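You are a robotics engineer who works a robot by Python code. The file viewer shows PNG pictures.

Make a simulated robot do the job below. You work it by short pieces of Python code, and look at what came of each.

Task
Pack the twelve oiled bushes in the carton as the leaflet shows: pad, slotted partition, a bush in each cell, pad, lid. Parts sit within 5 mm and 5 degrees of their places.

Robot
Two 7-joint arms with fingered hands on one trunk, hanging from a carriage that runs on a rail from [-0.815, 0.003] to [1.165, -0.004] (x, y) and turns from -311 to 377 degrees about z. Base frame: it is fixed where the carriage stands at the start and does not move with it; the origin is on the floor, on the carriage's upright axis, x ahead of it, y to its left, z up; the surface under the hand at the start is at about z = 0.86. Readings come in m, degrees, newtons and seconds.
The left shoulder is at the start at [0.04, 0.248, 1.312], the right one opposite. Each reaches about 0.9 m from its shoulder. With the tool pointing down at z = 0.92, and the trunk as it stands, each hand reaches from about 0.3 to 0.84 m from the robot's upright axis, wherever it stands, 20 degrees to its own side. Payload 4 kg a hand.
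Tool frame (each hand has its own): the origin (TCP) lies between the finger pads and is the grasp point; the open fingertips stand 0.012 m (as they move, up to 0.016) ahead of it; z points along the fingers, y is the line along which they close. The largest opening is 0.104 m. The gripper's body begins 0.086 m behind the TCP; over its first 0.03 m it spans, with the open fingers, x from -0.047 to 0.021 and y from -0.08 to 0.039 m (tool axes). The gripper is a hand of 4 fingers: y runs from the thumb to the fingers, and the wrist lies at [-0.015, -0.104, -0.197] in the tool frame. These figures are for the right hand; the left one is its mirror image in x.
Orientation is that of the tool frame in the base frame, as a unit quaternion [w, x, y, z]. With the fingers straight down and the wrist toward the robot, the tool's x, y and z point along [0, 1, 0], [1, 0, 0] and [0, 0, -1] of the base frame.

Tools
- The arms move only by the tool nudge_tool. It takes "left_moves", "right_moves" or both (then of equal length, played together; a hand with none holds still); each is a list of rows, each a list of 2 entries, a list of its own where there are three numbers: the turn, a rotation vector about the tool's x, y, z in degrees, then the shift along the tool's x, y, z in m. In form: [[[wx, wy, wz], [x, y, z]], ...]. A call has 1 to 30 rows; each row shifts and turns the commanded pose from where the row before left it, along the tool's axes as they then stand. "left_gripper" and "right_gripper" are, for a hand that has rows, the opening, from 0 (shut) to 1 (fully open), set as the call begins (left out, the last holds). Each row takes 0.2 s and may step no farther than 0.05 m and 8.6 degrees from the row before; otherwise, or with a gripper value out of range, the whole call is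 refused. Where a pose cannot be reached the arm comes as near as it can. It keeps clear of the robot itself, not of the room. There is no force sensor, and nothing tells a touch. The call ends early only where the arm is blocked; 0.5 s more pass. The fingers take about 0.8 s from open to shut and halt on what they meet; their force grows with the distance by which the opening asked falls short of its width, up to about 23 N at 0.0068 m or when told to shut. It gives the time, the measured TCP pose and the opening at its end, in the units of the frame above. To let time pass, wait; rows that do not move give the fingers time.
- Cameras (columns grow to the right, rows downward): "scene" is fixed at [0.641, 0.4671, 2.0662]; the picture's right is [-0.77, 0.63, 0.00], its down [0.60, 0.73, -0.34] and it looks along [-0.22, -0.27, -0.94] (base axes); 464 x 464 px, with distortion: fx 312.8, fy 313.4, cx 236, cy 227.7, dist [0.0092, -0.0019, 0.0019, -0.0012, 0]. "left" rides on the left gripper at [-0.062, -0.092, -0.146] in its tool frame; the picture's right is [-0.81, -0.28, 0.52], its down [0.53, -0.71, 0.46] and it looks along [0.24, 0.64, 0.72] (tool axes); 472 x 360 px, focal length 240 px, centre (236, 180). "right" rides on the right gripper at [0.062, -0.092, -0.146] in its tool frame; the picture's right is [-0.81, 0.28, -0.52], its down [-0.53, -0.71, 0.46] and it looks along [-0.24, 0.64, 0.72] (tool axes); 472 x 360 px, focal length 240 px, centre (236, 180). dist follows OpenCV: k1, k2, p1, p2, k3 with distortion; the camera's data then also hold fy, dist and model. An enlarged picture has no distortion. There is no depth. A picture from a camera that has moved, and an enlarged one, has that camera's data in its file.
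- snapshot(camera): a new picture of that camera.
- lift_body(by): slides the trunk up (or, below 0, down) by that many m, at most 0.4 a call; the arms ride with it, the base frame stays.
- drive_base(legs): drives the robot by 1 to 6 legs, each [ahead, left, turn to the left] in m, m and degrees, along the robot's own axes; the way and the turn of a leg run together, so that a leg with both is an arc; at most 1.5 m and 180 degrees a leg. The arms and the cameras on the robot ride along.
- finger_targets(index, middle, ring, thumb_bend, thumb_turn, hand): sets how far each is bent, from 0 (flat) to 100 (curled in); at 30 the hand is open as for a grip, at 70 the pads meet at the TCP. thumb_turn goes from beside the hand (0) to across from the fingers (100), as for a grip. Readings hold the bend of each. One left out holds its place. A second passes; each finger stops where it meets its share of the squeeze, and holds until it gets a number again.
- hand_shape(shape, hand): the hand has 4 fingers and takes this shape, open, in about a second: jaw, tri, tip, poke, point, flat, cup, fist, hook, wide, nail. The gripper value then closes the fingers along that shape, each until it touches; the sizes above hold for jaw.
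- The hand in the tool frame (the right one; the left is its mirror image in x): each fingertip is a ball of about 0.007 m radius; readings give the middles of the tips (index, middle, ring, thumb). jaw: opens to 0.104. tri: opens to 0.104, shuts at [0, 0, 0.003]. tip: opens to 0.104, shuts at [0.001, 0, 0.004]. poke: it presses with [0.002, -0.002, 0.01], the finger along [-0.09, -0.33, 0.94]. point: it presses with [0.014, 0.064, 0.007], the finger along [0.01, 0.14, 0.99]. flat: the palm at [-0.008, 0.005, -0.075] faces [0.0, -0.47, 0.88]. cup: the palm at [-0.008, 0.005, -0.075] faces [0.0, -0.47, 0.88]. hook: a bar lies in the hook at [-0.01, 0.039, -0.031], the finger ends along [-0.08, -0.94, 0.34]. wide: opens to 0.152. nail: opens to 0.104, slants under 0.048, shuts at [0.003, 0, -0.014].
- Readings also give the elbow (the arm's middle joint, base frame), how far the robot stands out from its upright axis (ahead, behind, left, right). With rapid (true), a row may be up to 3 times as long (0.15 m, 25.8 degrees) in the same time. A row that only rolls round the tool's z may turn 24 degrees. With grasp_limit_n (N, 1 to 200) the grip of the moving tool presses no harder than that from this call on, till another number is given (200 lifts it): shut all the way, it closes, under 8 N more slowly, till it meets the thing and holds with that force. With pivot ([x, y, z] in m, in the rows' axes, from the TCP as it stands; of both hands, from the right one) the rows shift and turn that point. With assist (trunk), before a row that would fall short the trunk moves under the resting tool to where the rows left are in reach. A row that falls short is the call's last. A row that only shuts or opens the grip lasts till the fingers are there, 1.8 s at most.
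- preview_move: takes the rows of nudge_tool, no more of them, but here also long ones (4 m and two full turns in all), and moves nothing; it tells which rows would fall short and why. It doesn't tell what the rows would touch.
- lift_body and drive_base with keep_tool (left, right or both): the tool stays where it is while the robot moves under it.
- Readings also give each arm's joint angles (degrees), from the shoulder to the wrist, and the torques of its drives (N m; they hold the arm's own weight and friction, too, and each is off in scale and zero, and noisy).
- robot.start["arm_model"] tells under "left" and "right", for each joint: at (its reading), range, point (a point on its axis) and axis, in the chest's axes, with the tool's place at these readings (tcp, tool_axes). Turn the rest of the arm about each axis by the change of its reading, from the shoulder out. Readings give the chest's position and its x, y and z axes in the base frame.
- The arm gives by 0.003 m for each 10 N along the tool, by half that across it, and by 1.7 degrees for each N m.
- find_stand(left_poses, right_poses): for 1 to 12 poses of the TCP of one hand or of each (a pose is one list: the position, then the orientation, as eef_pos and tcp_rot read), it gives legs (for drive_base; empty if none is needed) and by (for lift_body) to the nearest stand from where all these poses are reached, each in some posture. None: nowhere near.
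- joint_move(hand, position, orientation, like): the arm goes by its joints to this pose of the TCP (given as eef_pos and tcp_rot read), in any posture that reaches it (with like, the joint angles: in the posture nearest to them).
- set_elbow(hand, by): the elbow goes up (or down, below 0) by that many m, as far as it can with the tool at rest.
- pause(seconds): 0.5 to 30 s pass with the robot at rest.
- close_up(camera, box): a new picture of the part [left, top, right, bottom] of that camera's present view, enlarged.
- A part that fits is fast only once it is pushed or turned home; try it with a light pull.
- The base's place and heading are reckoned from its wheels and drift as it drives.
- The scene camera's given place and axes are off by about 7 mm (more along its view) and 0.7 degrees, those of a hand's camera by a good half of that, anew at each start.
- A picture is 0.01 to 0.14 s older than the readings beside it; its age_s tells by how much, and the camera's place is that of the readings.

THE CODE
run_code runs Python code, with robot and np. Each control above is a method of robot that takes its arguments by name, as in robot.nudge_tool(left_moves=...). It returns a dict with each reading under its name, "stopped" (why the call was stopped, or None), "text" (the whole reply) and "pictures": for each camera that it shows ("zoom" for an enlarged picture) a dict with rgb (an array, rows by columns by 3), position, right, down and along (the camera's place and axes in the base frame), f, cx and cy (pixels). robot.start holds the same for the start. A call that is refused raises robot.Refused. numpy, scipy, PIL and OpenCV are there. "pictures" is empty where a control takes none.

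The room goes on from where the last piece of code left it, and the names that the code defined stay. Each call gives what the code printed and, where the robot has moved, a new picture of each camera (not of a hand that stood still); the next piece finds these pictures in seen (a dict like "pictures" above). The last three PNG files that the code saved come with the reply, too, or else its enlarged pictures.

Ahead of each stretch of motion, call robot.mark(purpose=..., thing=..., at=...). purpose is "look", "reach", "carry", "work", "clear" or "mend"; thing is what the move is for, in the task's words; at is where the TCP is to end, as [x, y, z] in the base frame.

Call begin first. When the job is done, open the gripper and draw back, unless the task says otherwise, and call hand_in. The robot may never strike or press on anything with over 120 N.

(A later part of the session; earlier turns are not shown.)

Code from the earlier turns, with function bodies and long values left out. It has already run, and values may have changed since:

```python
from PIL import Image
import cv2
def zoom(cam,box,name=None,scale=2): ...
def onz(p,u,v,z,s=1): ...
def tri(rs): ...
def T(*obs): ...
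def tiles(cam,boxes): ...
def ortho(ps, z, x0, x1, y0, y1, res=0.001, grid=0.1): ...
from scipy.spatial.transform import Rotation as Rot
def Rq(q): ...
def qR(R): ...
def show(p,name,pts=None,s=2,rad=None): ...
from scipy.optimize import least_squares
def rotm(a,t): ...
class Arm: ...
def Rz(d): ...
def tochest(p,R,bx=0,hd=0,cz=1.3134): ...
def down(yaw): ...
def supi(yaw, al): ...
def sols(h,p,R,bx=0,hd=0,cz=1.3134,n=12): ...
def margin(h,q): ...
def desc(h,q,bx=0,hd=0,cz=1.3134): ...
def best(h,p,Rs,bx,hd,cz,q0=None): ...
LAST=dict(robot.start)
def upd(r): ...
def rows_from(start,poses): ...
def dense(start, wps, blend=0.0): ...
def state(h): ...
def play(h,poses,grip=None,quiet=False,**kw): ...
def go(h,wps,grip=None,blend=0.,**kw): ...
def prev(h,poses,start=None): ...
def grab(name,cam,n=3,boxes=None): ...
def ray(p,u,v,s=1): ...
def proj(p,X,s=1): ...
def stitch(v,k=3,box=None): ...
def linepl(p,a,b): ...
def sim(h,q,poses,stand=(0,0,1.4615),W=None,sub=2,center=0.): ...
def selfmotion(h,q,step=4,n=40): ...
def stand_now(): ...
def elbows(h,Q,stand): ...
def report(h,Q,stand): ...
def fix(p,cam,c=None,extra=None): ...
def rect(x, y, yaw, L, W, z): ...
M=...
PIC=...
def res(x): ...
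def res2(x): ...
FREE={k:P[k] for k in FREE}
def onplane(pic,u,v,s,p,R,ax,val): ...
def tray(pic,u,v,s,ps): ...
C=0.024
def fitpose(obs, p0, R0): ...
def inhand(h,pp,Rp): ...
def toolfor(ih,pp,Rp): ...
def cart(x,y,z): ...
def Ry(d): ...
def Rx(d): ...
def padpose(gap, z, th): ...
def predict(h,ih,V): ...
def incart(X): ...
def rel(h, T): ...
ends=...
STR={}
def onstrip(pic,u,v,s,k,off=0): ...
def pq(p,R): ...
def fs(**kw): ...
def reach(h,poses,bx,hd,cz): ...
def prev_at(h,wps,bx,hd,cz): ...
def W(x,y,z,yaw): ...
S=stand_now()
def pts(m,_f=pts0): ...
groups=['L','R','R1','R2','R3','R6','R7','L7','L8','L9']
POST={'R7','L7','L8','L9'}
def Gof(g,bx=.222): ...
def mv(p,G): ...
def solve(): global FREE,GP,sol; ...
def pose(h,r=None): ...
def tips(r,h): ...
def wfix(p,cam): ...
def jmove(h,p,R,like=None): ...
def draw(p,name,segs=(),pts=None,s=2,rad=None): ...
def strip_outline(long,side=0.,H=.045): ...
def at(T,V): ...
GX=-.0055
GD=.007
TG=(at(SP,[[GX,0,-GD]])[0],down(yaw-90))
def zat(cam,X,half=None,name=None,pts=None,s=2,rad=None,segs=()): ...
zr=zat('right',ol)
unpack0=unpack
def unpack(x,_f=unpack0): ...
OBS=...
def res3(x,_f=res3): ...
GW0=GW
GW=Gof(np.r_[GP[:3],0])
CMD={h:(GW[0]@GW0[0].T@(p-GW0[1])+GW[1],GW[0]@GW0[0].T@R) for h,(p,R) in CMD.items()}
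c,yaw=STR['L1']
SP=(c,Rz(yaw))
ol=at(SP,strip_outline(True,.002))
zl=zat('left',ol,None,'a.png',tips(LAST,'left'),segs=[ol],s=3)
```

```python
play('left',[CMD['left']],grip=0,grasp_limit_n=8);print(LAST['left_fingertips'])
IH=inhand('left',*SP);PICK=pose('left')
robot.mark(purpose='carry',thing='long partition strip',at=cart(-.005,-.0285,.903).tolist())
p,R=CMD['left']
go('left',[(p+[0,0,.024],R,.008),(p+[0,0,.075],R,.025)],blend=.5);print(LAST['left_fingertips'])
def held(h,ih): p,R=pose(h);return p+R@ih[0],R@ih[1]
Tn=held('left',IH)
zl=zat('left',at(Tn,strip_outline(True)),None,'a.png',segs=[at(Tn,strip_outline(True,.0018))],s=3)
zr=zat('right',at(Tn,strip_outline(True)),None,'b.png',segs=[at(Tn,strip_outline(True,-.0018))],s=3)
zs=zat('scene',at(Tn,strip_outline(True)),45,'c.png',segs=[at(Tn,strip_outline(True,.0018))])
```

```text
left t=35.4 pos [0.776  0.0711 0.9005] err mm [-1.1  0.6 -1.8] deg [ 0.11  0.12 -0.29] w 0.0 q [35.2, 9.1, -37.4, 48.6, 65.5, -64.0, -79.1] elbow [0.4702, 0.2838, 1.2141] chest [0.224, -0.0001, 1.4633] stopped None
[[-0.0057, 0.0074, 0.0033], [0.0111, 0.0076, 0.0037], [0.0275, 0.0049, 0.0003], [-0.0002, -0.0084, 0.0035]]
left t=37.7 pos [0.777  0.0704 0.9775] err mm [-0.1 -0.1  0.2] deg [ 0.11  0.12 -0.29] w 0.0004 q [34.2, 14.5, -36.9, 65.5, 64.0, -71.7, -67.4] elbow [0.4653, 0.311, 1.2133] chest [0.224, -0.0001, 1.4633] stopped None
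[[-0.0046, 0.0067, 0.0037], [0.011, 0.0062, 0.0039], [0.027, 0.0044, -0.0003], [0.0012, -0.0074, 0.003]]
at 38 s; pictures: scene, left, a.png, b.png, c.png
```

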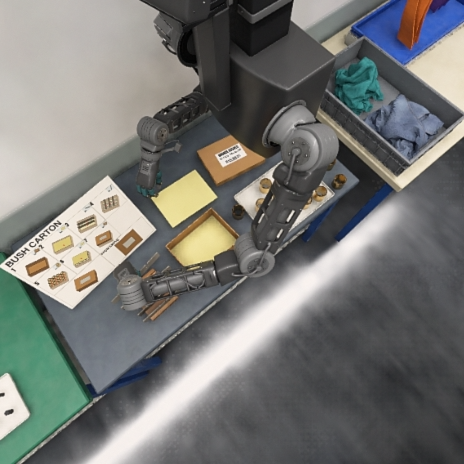

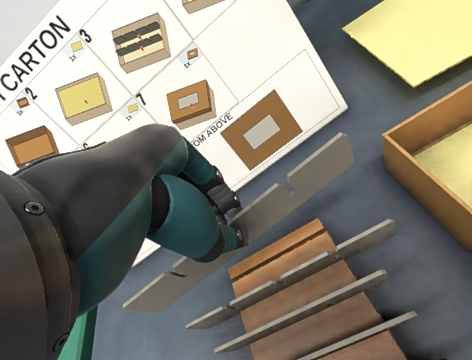

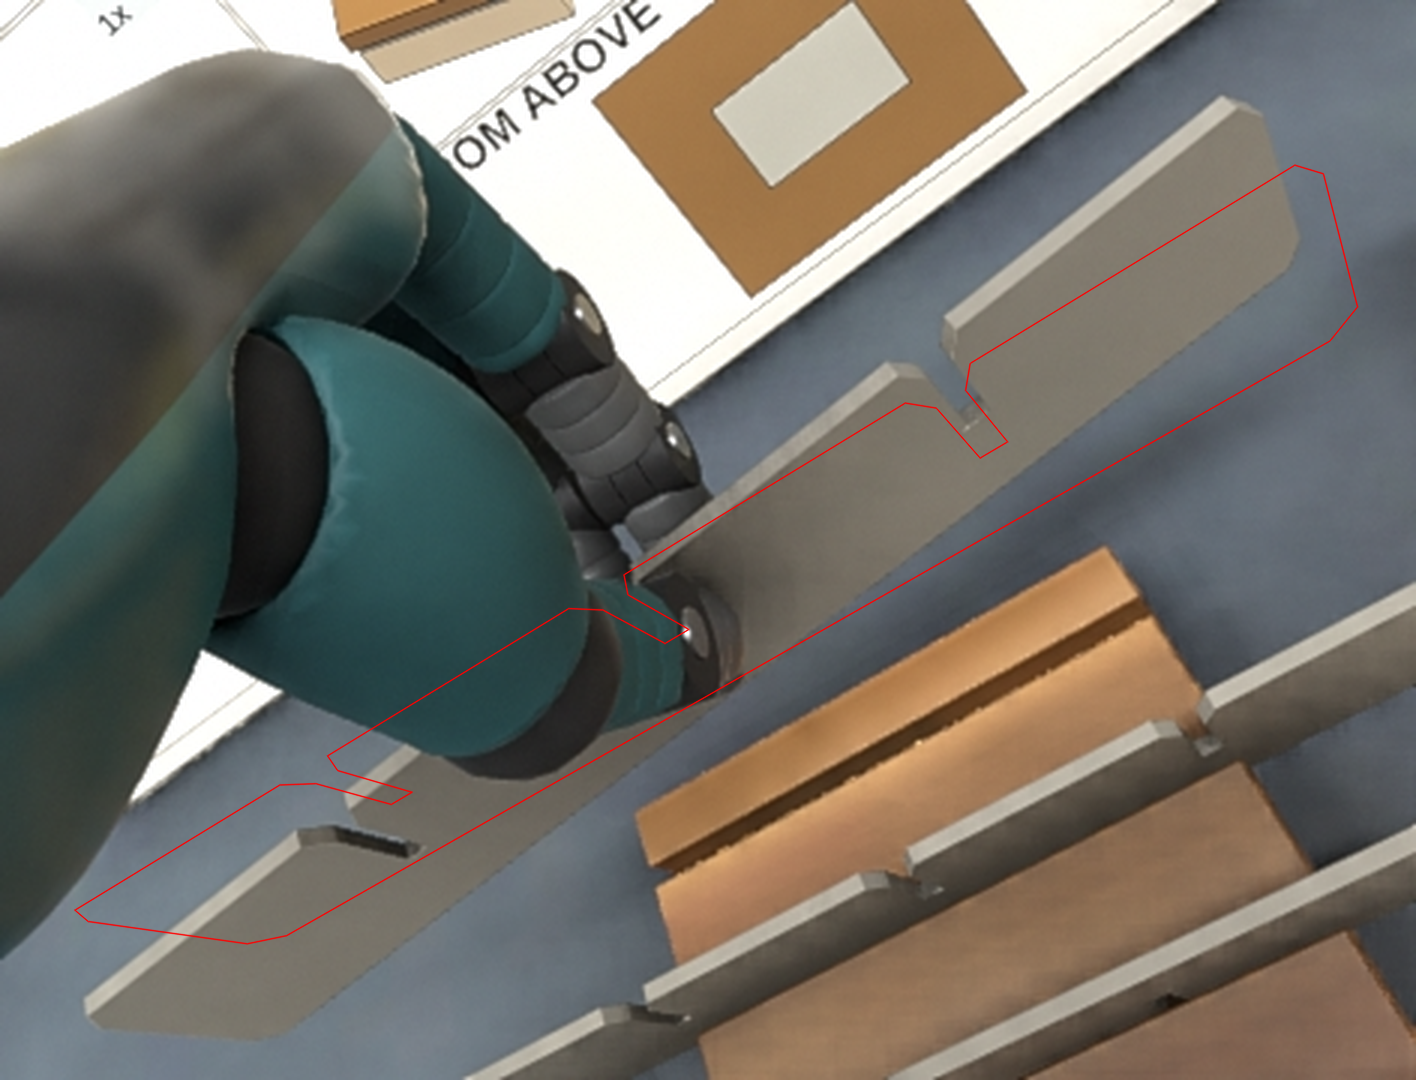

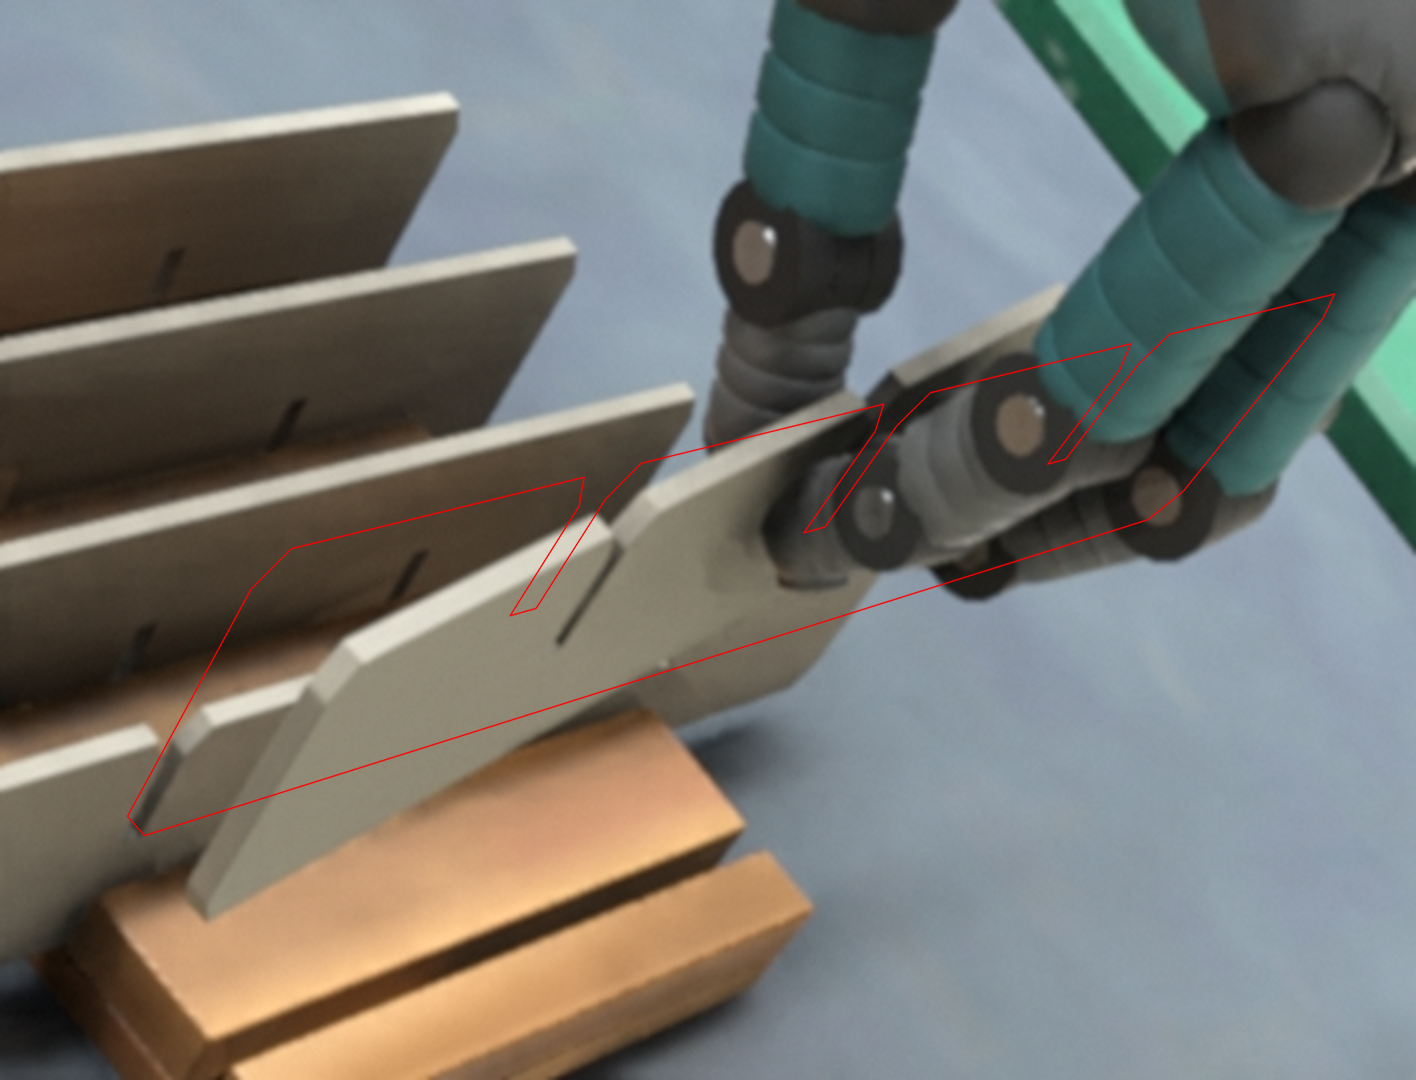

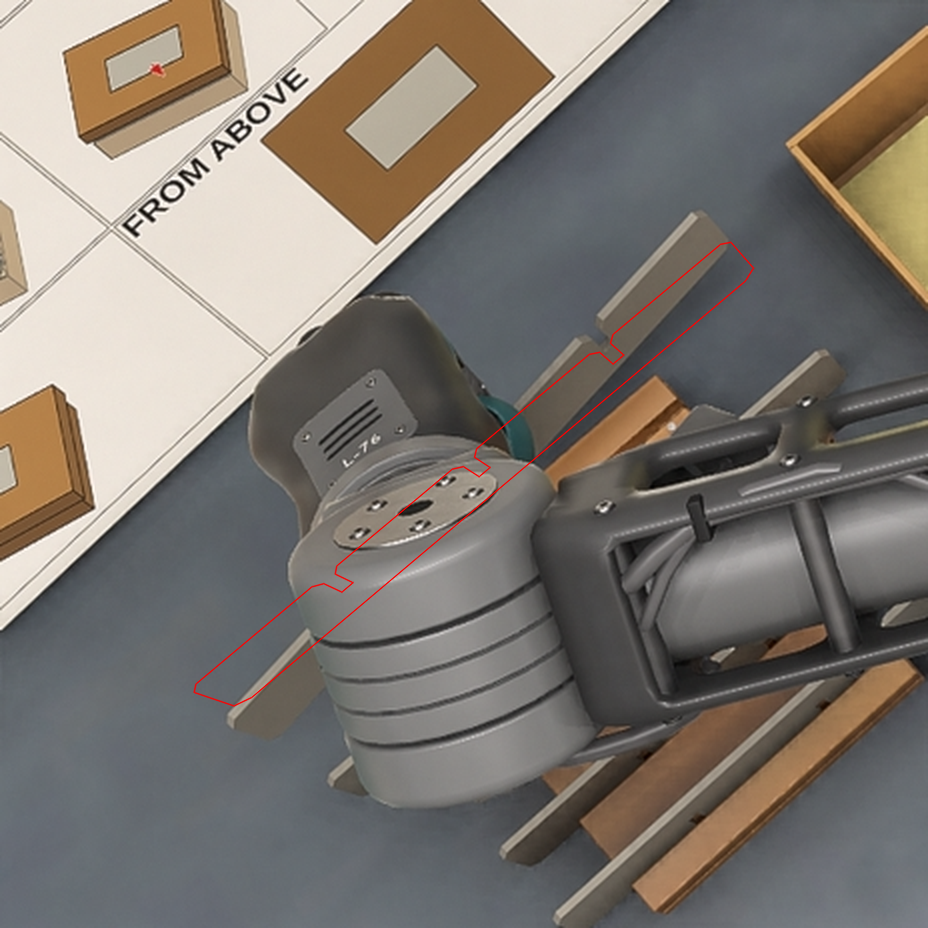

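```python
o=[(zl,3,(-.108,0,0),1226,103),(zl,3,(-.062,0,0),950,323),(zl,3,(-.052,0,0),893,370),(zl,3,(.062,0,0),302,836),(zl,3,(.108,0,0),92,1003),(zl,3,(-.057,0,-.0225),975,415),(zl,3,(.057,0,-.0225),413,850),
(zr,3,(-.108,0,0),352,650),(zr,3,(-.062,0,0),602,521),(zr,3,(-.052,0,0),652,496),(zr,3,(-.005,0,0),853,399),(zr,3,(.005,0,0),895,381),(zr,3,(-.111,0,-.005),318,691),
(zs,2,(-.108,0,0),692,215),(zs,2,(.108,0,0),232,717),(zs,2,(-.062,0,0),601,320),(zs,2,(-.052,0,0),580,340)]
Tn=fitpose(o,*Tn);print(Tn[0],Rot.from_matrix(Tn[1]).as_euler('ZYX',degrees=True));IH=inhand('left',*Tn);print(IH)
print('tips',(tips(LAST,'left')-Tn[0])@Tn[1]*1e3)
for u,v in [(1299,238),(1288,268),(1262,120),(1232,108),(104,1028),(247,1040),(290,1034)]:print('L',onplane(zl,u,v,3,*Tn,1,.00175)*1e3)
for u,v in [(207,919),(327,700),(360,660),(600,705),(559,647)]:print('R',onplane(zr,u,v,3,*Tn,1,-.00175)*1e3)
print('thick',onplane(zr,345,641,3,*Tn,2,0)*1e3,onplane(zr,360,660,3,*Tn,2,0)*1e3,onplane(zl,1221,96,3,*Tn,2,0)*1e3,onplane(zl,1232,108,3,*Tn,2,0)*1e3)
segs=[at((c,Rz(y)),strip_outline(k[0]=='L',0)) for k,(c,y) in STR.items() if k!='L1']
zat('left',np.vstack(segs),None,'a.png',segs=segs,s=3);zat('right',np.vstack(segs),None,'b.png',segs=segs,s=3);pass
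```

```text
res [ 0.7  0.4 -1.   0.9 -1.4 -0.5 -0.9  2.3 -0.1  1.4  1.9 -0.  10.5 -5.1  2.2 -1.8 -0.2  3.8 -1.9  4.7  2.3 -0.7 -0.1 -2.4 -1.7 -0.2  1.4 -0.3 -1.7 -1.2 -2.1
 -3.  -2.  -0.4]
[0.7822 0.0725 0.985 ] [11.8333  0.0717  0.4913]
(array([ 0.0053, -0.0018, -0.0075]), array([[ 0.9895, -0.1442,  0.0005],
       [-0.1442, -0.9895,  0.0062],
       [-0.0004, -0.0063, -1.    ]]))
tips [[-11.0451  -7.0122 -11.1532]
 [  4.4638  -8.7689 -11.348 ]
 [ 20.5577  -9.2693  -7.1506]
 [ -3.2717   6.1079 -10.5382]]
L [-110.9195    1.75    -35.8159]
L [-107.8875    1.75    -40.9843]
L [-110.9136    1.75     -5.4604]
L [-107.6189    1.75      0.8837]
L [111.0575   1.75    -4.59  ]
L [111.3122   1.75   -34.6377]
L [108.5007   1.75   -42.1878]
R [-108.6341   -1.75    -41.1713]
R [-111.8165   -1.75     -4.1134]
R [-109.6648   -1.75      0.8608]
R [-27.3191  -1.75   -43.4772]
R [-55.8037  -1.75   -20.464 ]
thick [-108.2755    1.099    -0.    ] [-108.6215   -1.3726    0.    ] [-108.3459   -1.5243    0.    ] [-107.9314    1.111     0.    ]
at 38 s; pictures: a.png, b.png
```

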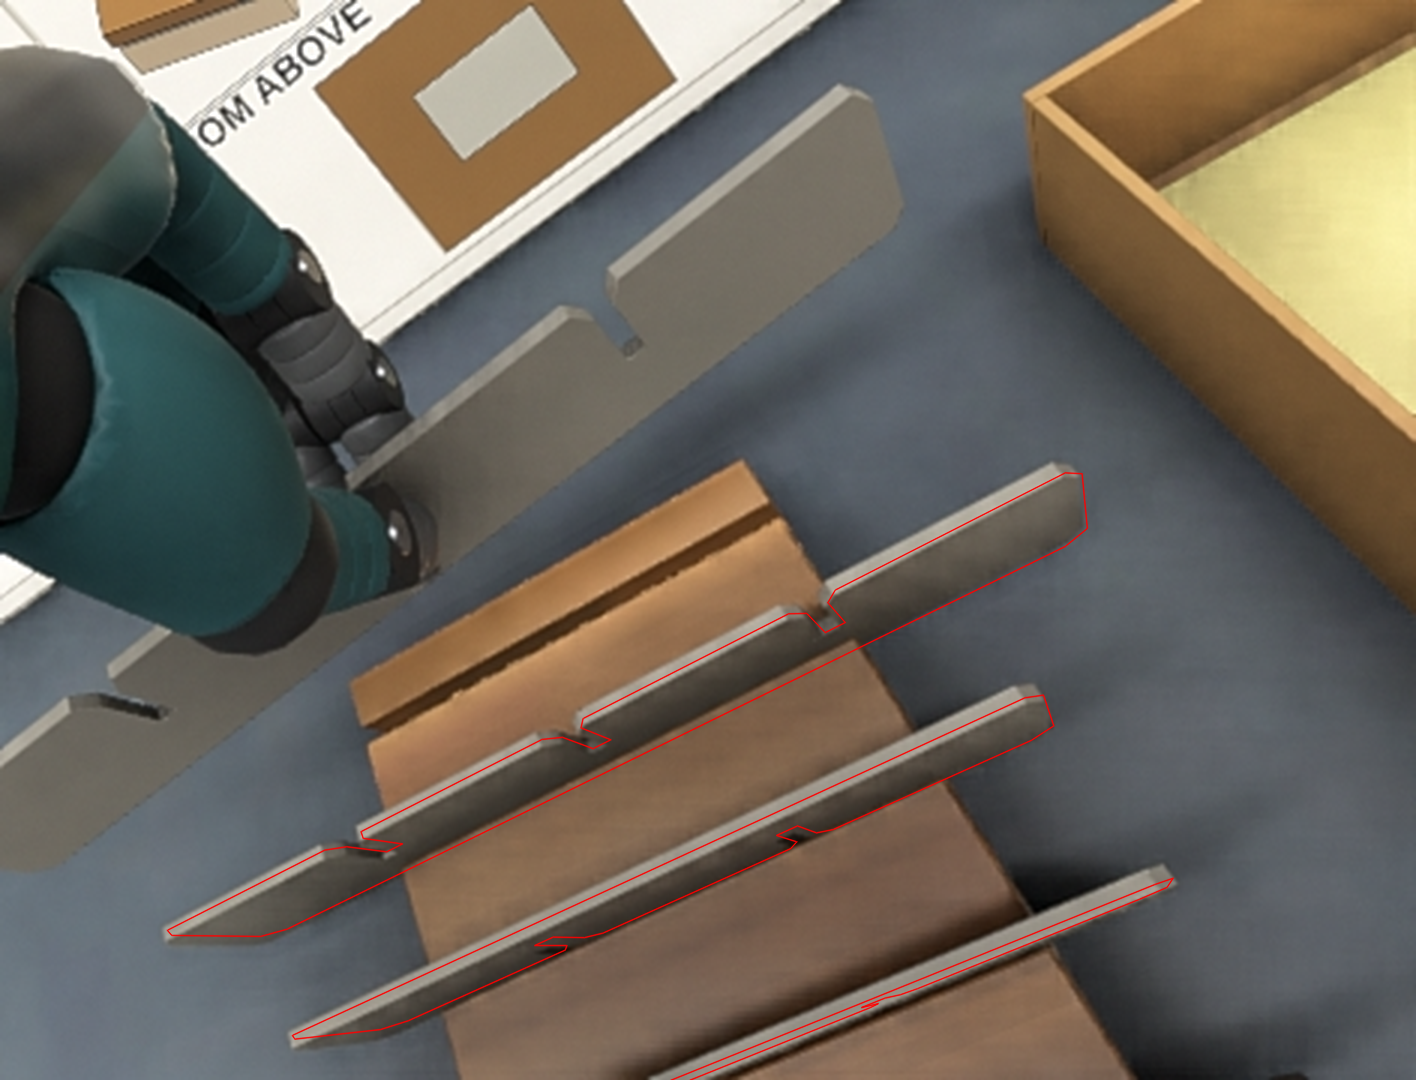

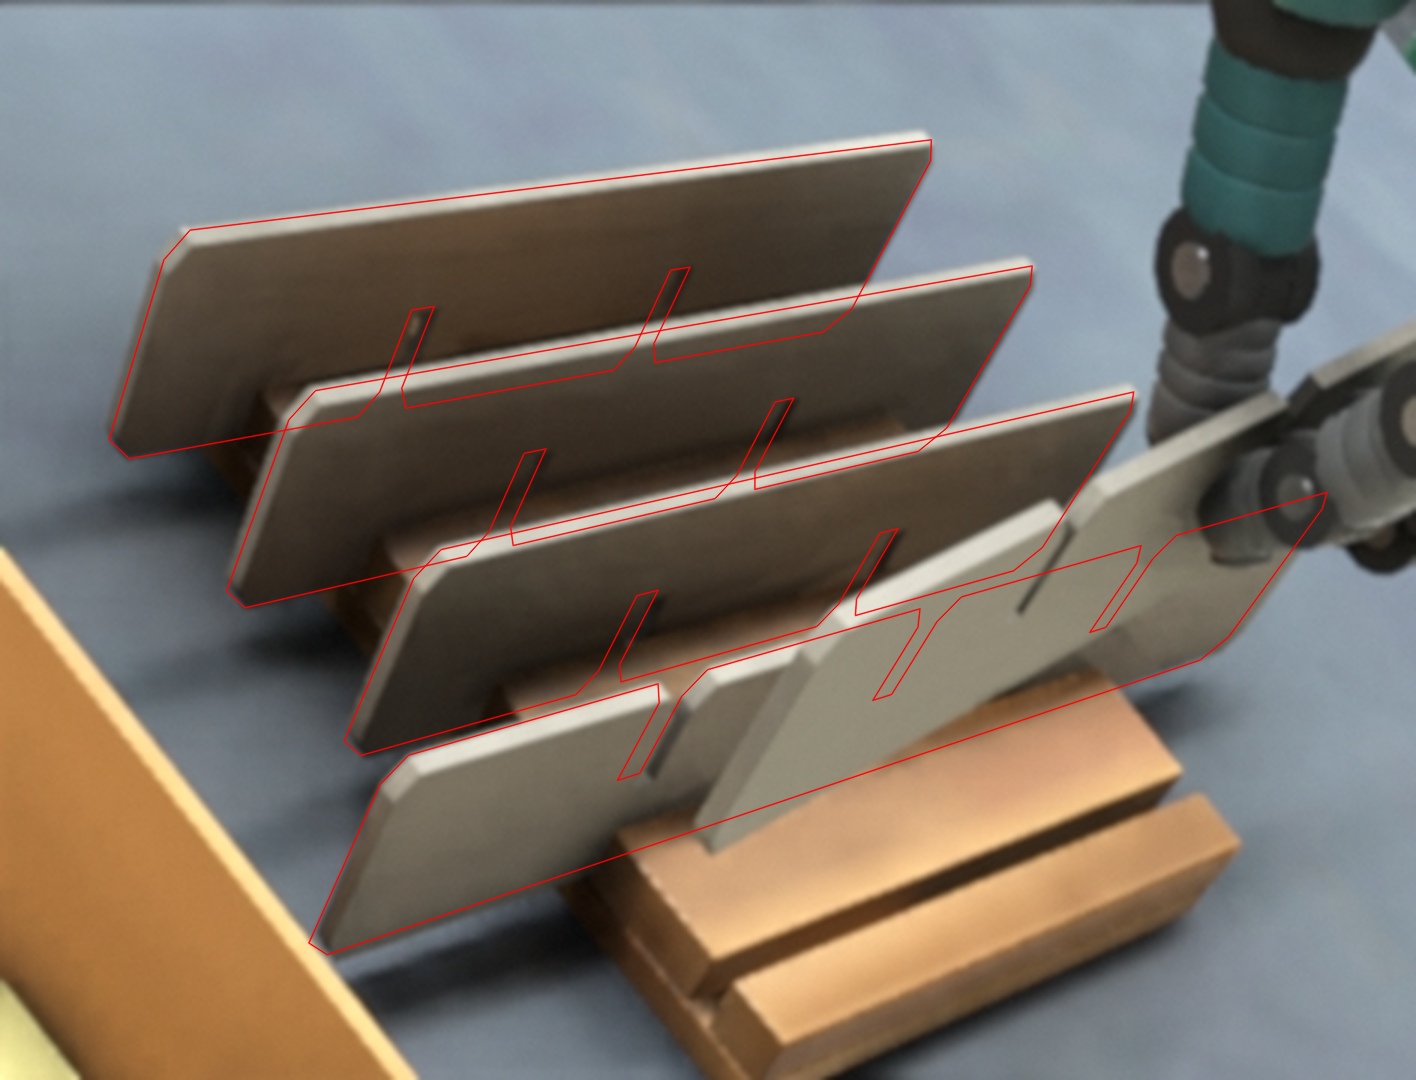

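```python
HS=.044;ZP=M['z0']+.006
def spose(x,y,dz,ang=0): return cart(x,y,ZP+HS+dz),Rz(M['cyaw']+ang)
T1=toolfor(IH,*spose(0,-.0285,.072));T2=toolfor(IH,*spose(0,-.0285,.062))
d=dense(CMD['left'],[T1+(.035,),T2+(.01,)],1);print(report('left',sim('left',LAST['left_joint angles'],d,S,center=C),S))
play('left',d,grasp_limit_n=3);print(LAST['left_fingertips'])
def views(T,long,tgt=None,h='left'):
    ol=at(T,strip_outline(long));P=pts(M);rim=[P['ci'+k] for k in 'ABCDA'];sg=[ol,rim]
    return zat('left',ol,None,'a.png',segs=sg,s=3),zat('right',np.vstack([ol,rim]),None,'b.png',segs=sg,s=3),zat('scene',np.vstack([ol,rim]),None,'c.png',segs=sg)
zl,zr,zs=views(held('left',IH),True)
```

```text
min elbow y 0.322 z 1.187, min margin 28 at 8 [  4  40 -46 116  58 -62 -51]; end [  5  40 -47 116  58 -61 -51] elbow [0.31 0.44 1.2 ]
left t=40.1 pos [0.5124 0.0736 0.963 ] err mm [-0.4 -0.1 -2.1] deg [ 0.01 -0.21  0.21] w 0.0 q [-1.2, 35.7, -39.4, 115.5, 55.6, -66.3, -55.1] elbow [0.2834, 0.4172, 1.1848] chest [0.224, -0.0002, 1.4638] stopped None
[[-0.0056, 0.0079, 0.0053], [0.011, 0.0062, 0.0039], [0.027, 0.0044, -0.0003], [0.0002, -0.0083, 0.0034]]
at 40 s; pictures: scene, left, a.png, b.png, c.png
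```

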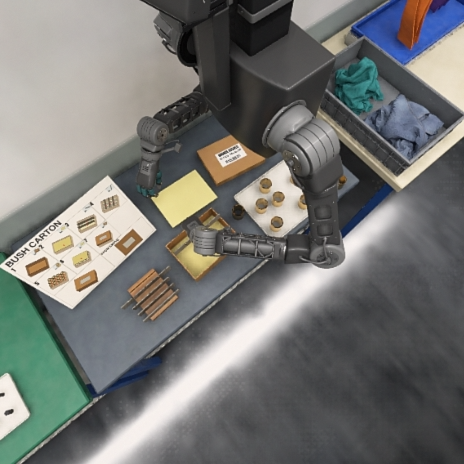

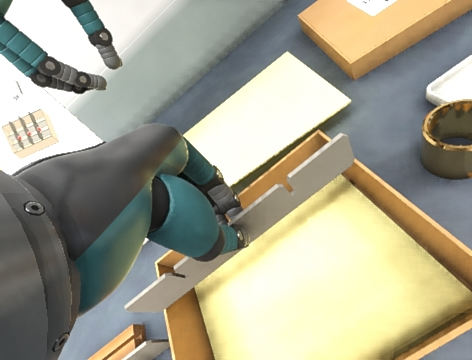

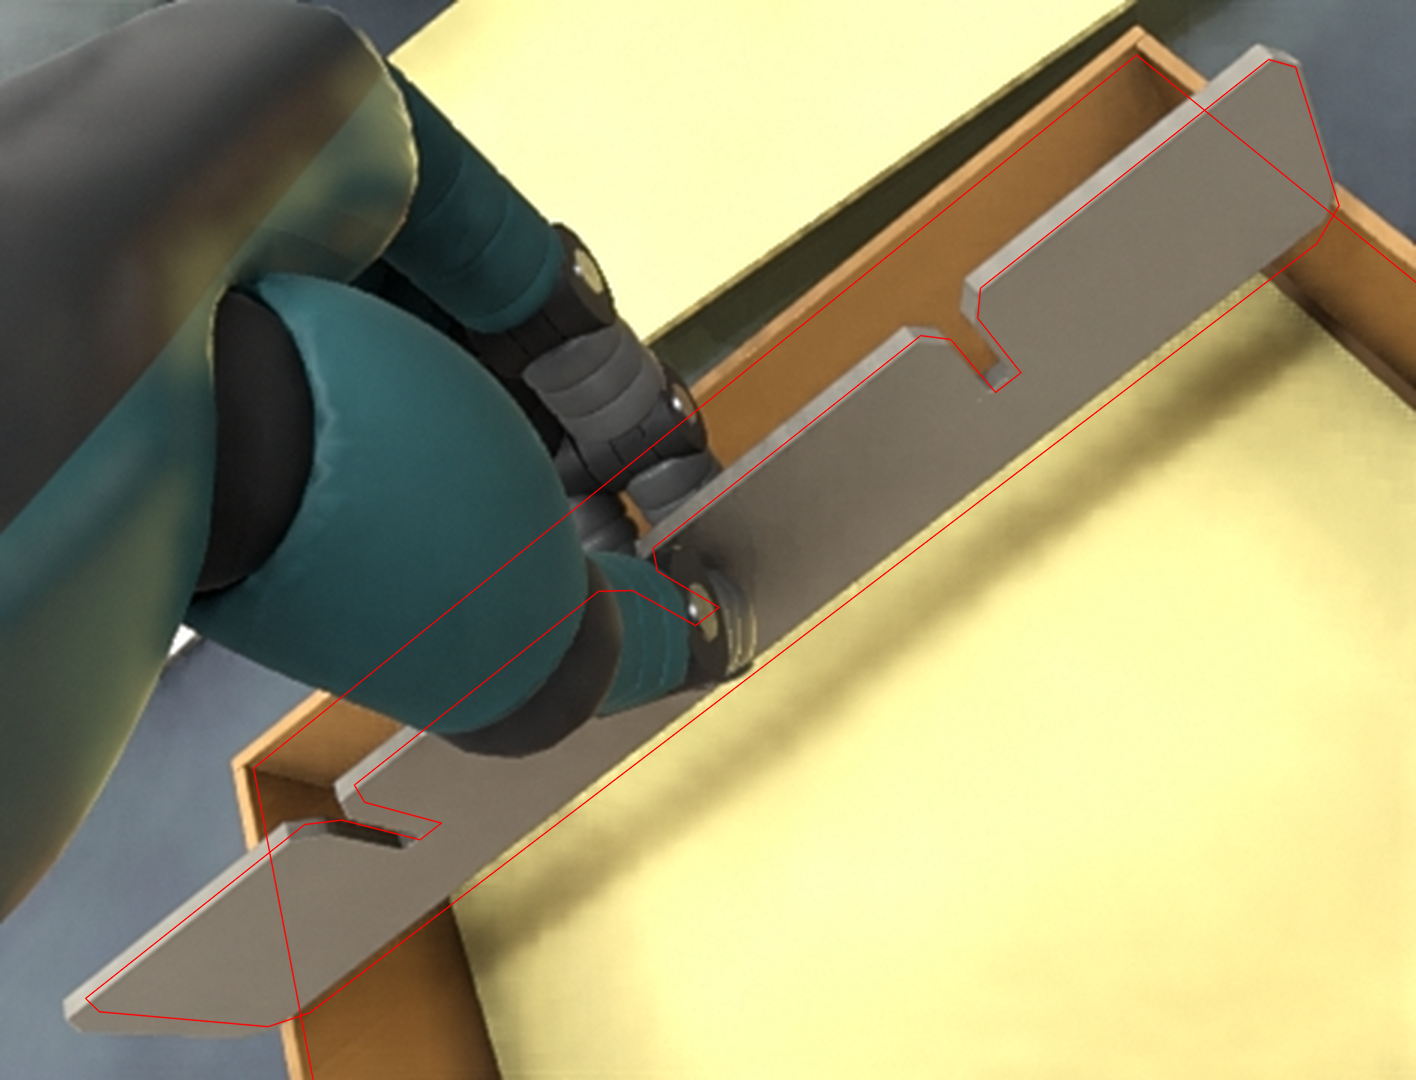

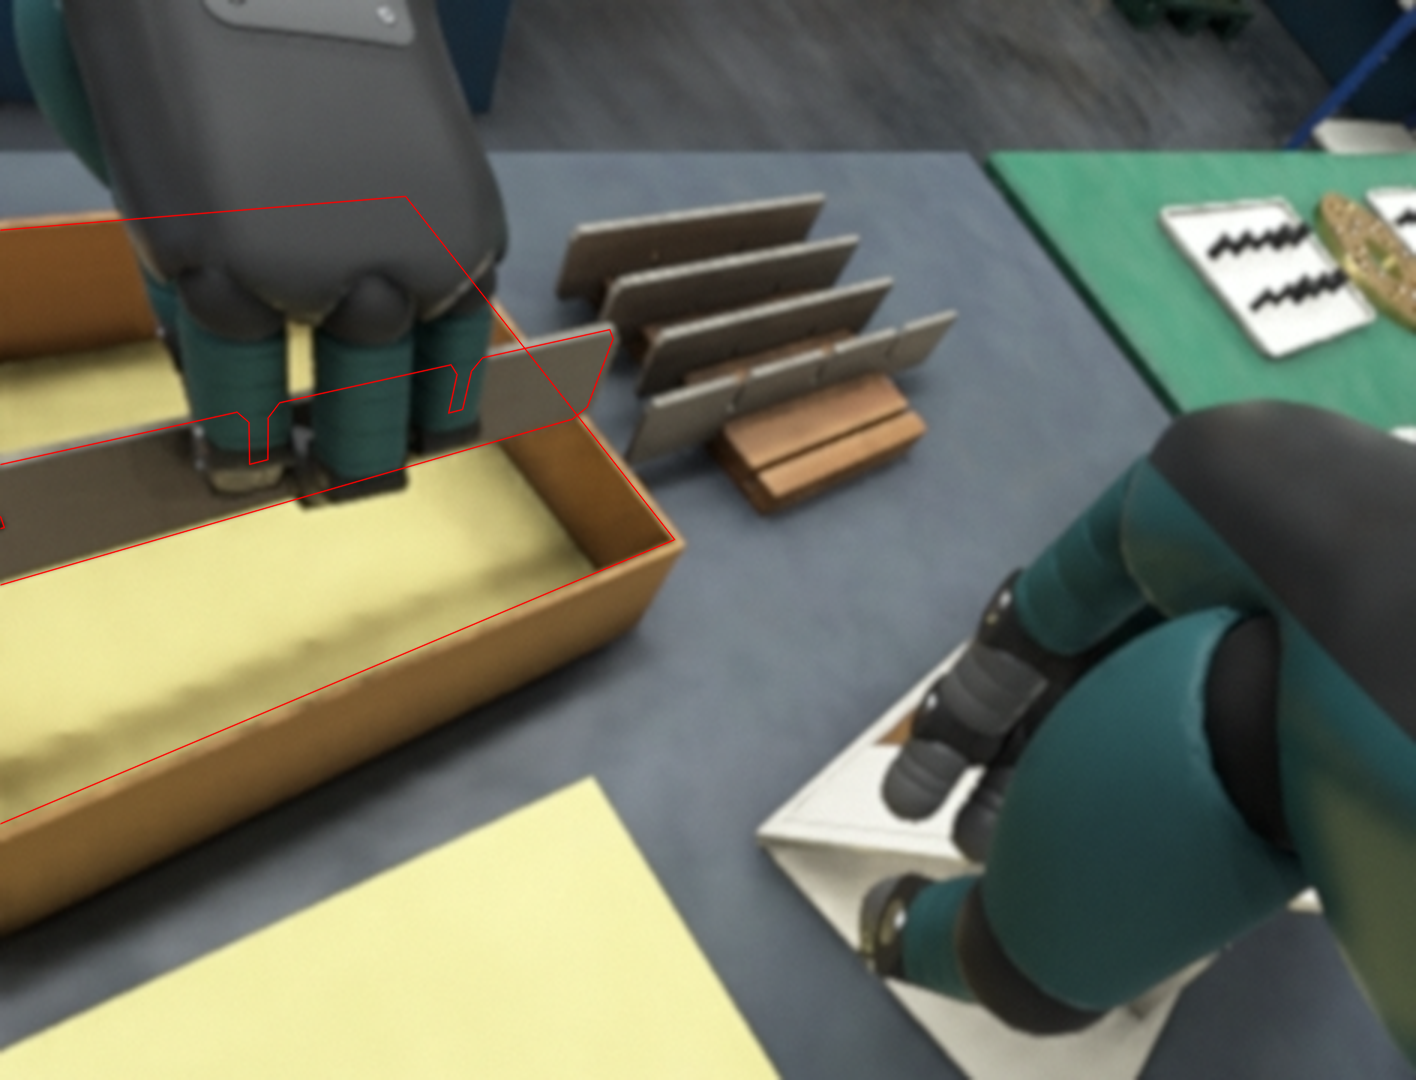

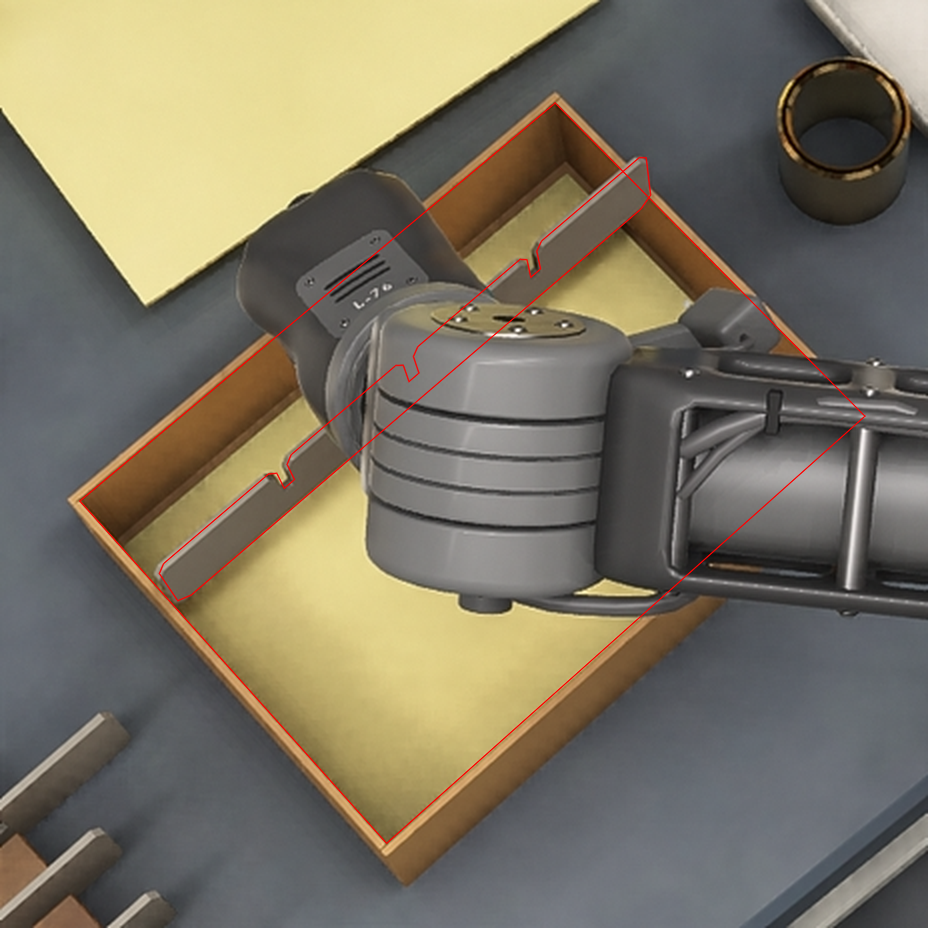

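```python
def camfit(pic,s,obs):
    # small correction of one picture's pose from known points in it
    def f(x):
        q=fix(pic,'left',x);return np.r_[np.concatenate([proj(q,X,s)[0]-[u,v] for X,u,v in obs])/1.5,x/[.001,.001,.001,.002,.002,.002]]
    so=least_squares(f,np.zeros(6),loss='soft_l1');print('cam',np.round(so.x*1e3,1),np.round(so.fun[:-6]*1.5,1));return fix(pic,'left',so.x)
P=pts(M)
zl2=camfit(zl,3,[(P['cB'],1138,27),(P['cA'],231,762)])
o=[(zl2,3,(-.108,0,0),1262,52),(zl2,3,(-.062,0,0),974,283),(zl2,3,(-.052,0,0),911,332),(zl2,3,(.052,0,0),341,790),(zl2,3,(.062,0,0),288,831),(zl2,3,(.108,0,0),68,1008),(zl2,3,(-.057,0,-.022),1001,378),(zl2,3,(.057,0,-.022),411,841),
(zr,3,(.108,0,0),611,326),(zs,2,(-.108,0,0),638,160),(zs,2,(.108,0,0),158,571),(zs,2,(.062,0,0),266,478),(zs,2,(-.062,0,0),537,245),(zs,2,(-.052,0,0),517,262)]
Tn=fitpose(o,*held('left',IH));print(incart(Tn[0]),Rot.from_matrix(Tn[1]).as_euler('ZYX',degrees=True));IH=inhand('left',*Tn);print(IH)
print('tips',(tips(LAST,'left')-Tn[0])@Tn[1]*1e3)
```

```text
cam [ 0.8  0.9  2.2 -0.6  0.9 -0.3] [-0.3  0.3  0.7 -0.1]
res [ 0.  -0.3 -2.9  1.6 -0.2  0.8 -2.1  0.6  0.6 -0.2 -0.8  0.1 -0.6  2.8  5.  -2.  -1.2  0.2 -1.  -1.4  4.8 -4.2  1.4 -1.2  2.5 -2.5  1.1 -1. ]
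[[ 0.0004 -0.028   0.9707]] [ 4.2787 -0.1773  1.0707]
(array([ 0.0061, -0.0024, -0.0077]), array([[ 0.9889, -0.1483,  0.0039],
       [-0.1484, -0.9886,  0.0248],
       [ 0.0002, -0.0251, -0.9997]]))
tips [[-13.1332  -8.7748 -12.7632]
 [  3.535   -9.5209 -11.3405]
 [ 19.6241 -10.0089  -7.1235]
 [ -4.9944   6.4284 -11.2425]]
at 40 s; pictures: none, as the robot has not moved
```

```python
T3=toolfor(IH,*spose(0,-.0285,.052));T4=toolfor(IH,*spose(0,-.0285,0))
go('left',[rel('left',T3)+(.008,),(T4[0]+[0,0,.008],T4[1],.018),T4+(.005,)],blend=.5)
zl,zr,zs=views(held('left',IH),True)
```

```text
left t=41.6 pos [0.5118 0.0735 0.9019] err mm [-0.2  0.5 -1. ] deg [-0.05  0.17 -0.13] w 0.0 q [-1.5, 33.0, -41.7, 104.7, 57.5, -59.8, -63.7] elbow [0.2788, 0.4051, 1.1797] chest [0.224, -0.0002, 1.4638] stopped None
at 42 s; pictures: scene, left, a.png, b.png, c.png
```

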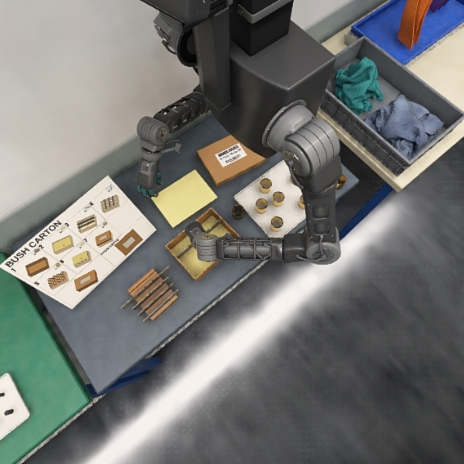

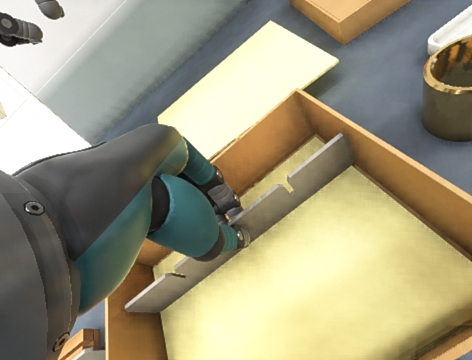

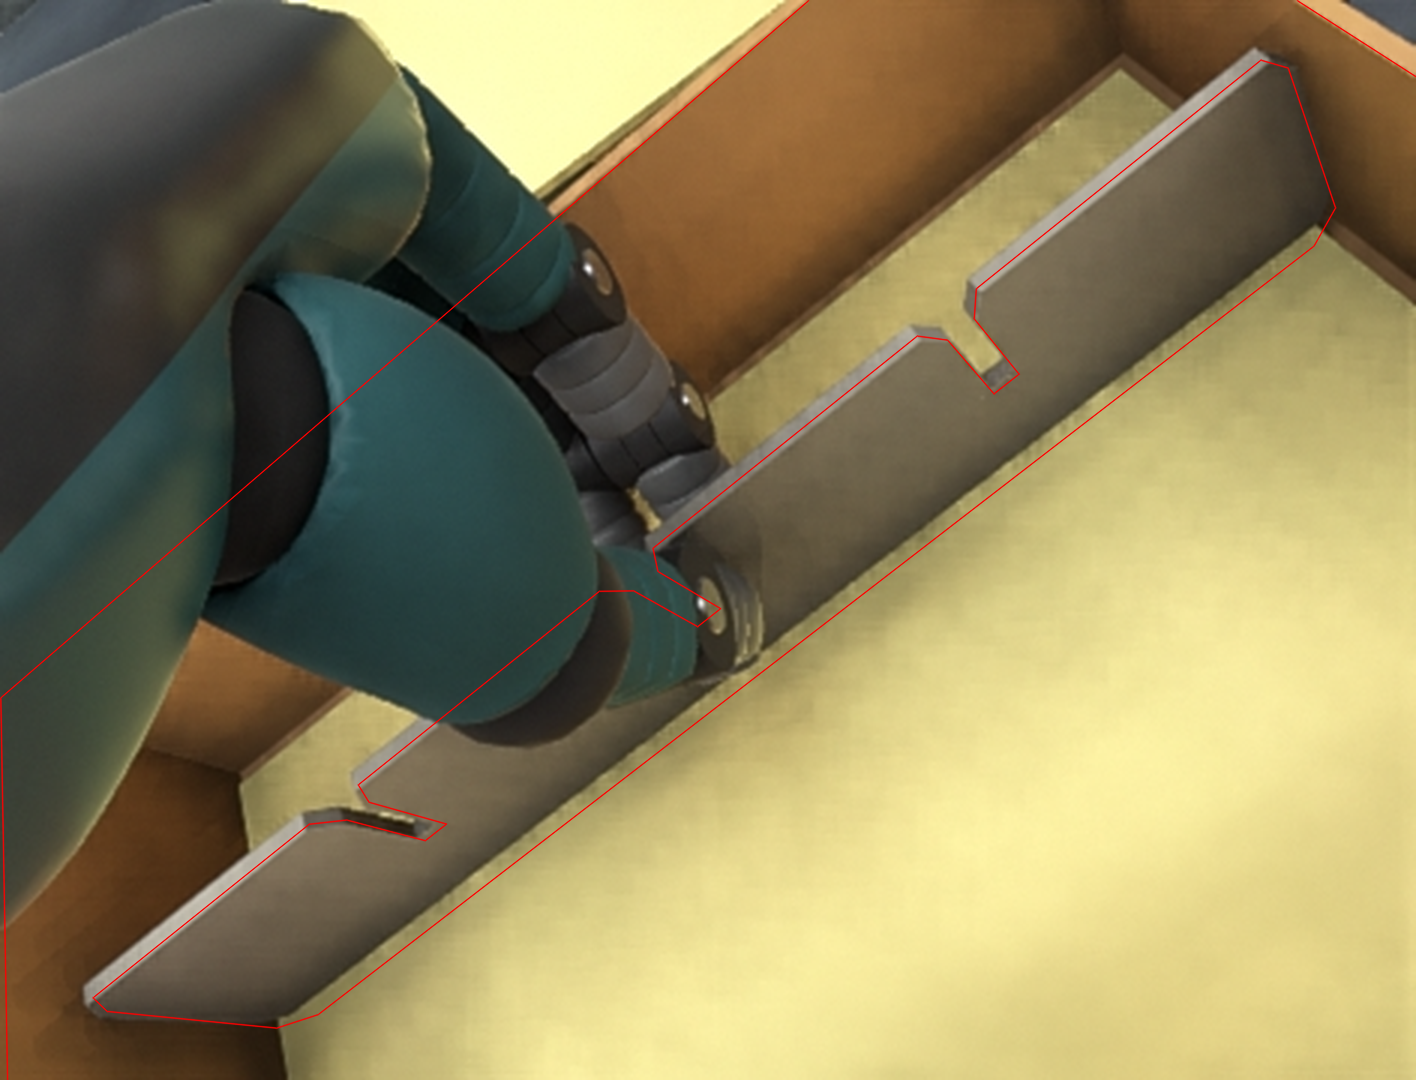

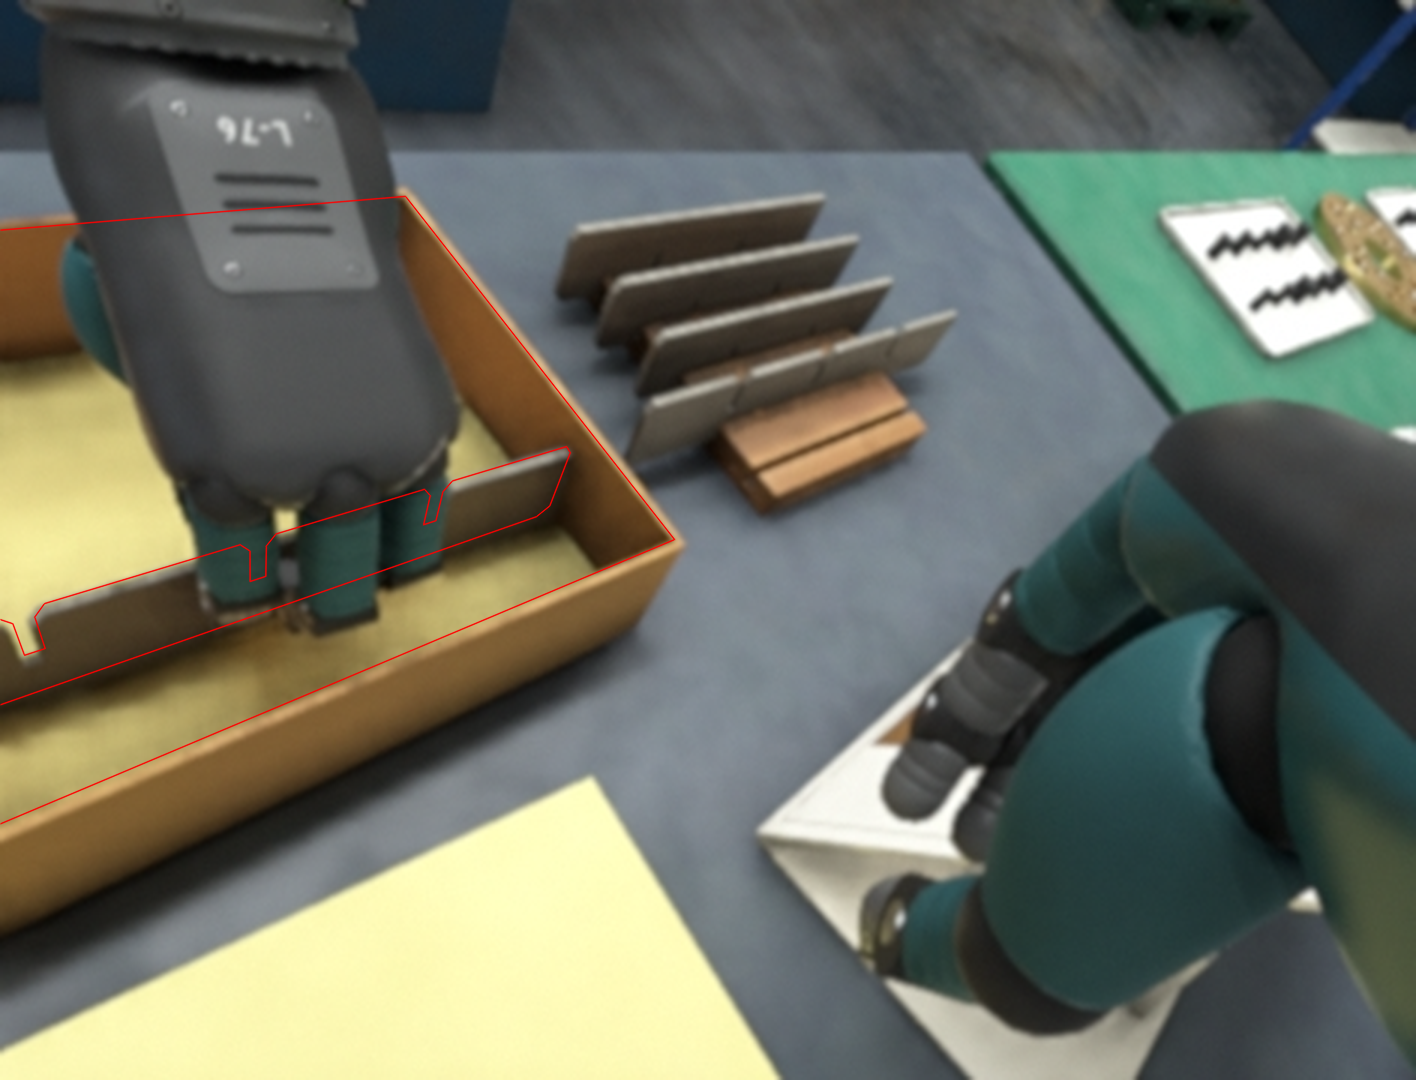

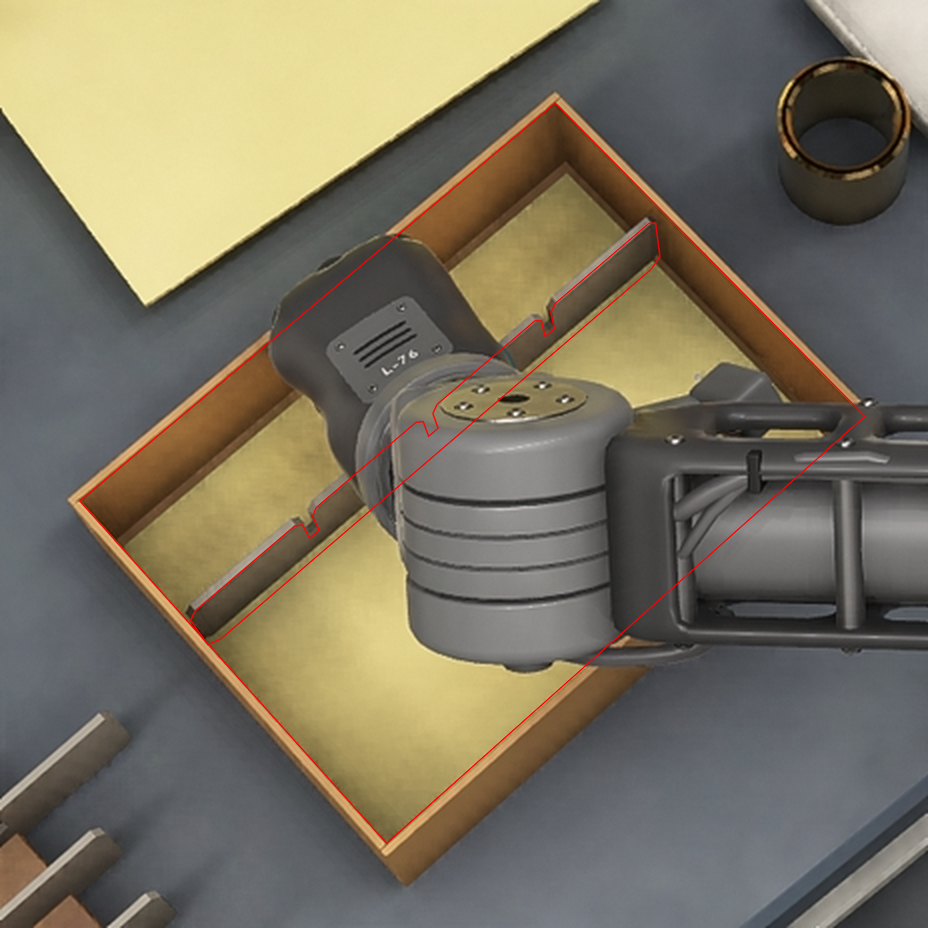

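```python
Tn=held('left',IH)
e1=at(Tn,[[-.112,0,0],[-.112,0,-.045],[-.05,0,0],[-.05,0,-.045]]);e2=at(Tn,[[.112,0,0],[.112,0,-.045],[.05,0,0],[.05,0,-.045]])
zl=zat('left',e1,None,'a.png',s=2);zr=zat('right',e2,40,'b.png',s=2);zr2=zat('right',at(Tn,[[-.06,0,-.02]]),45,'c.png',s=2)
```

```text
at 42 s; pictures: a.png, b.png, c.png
```

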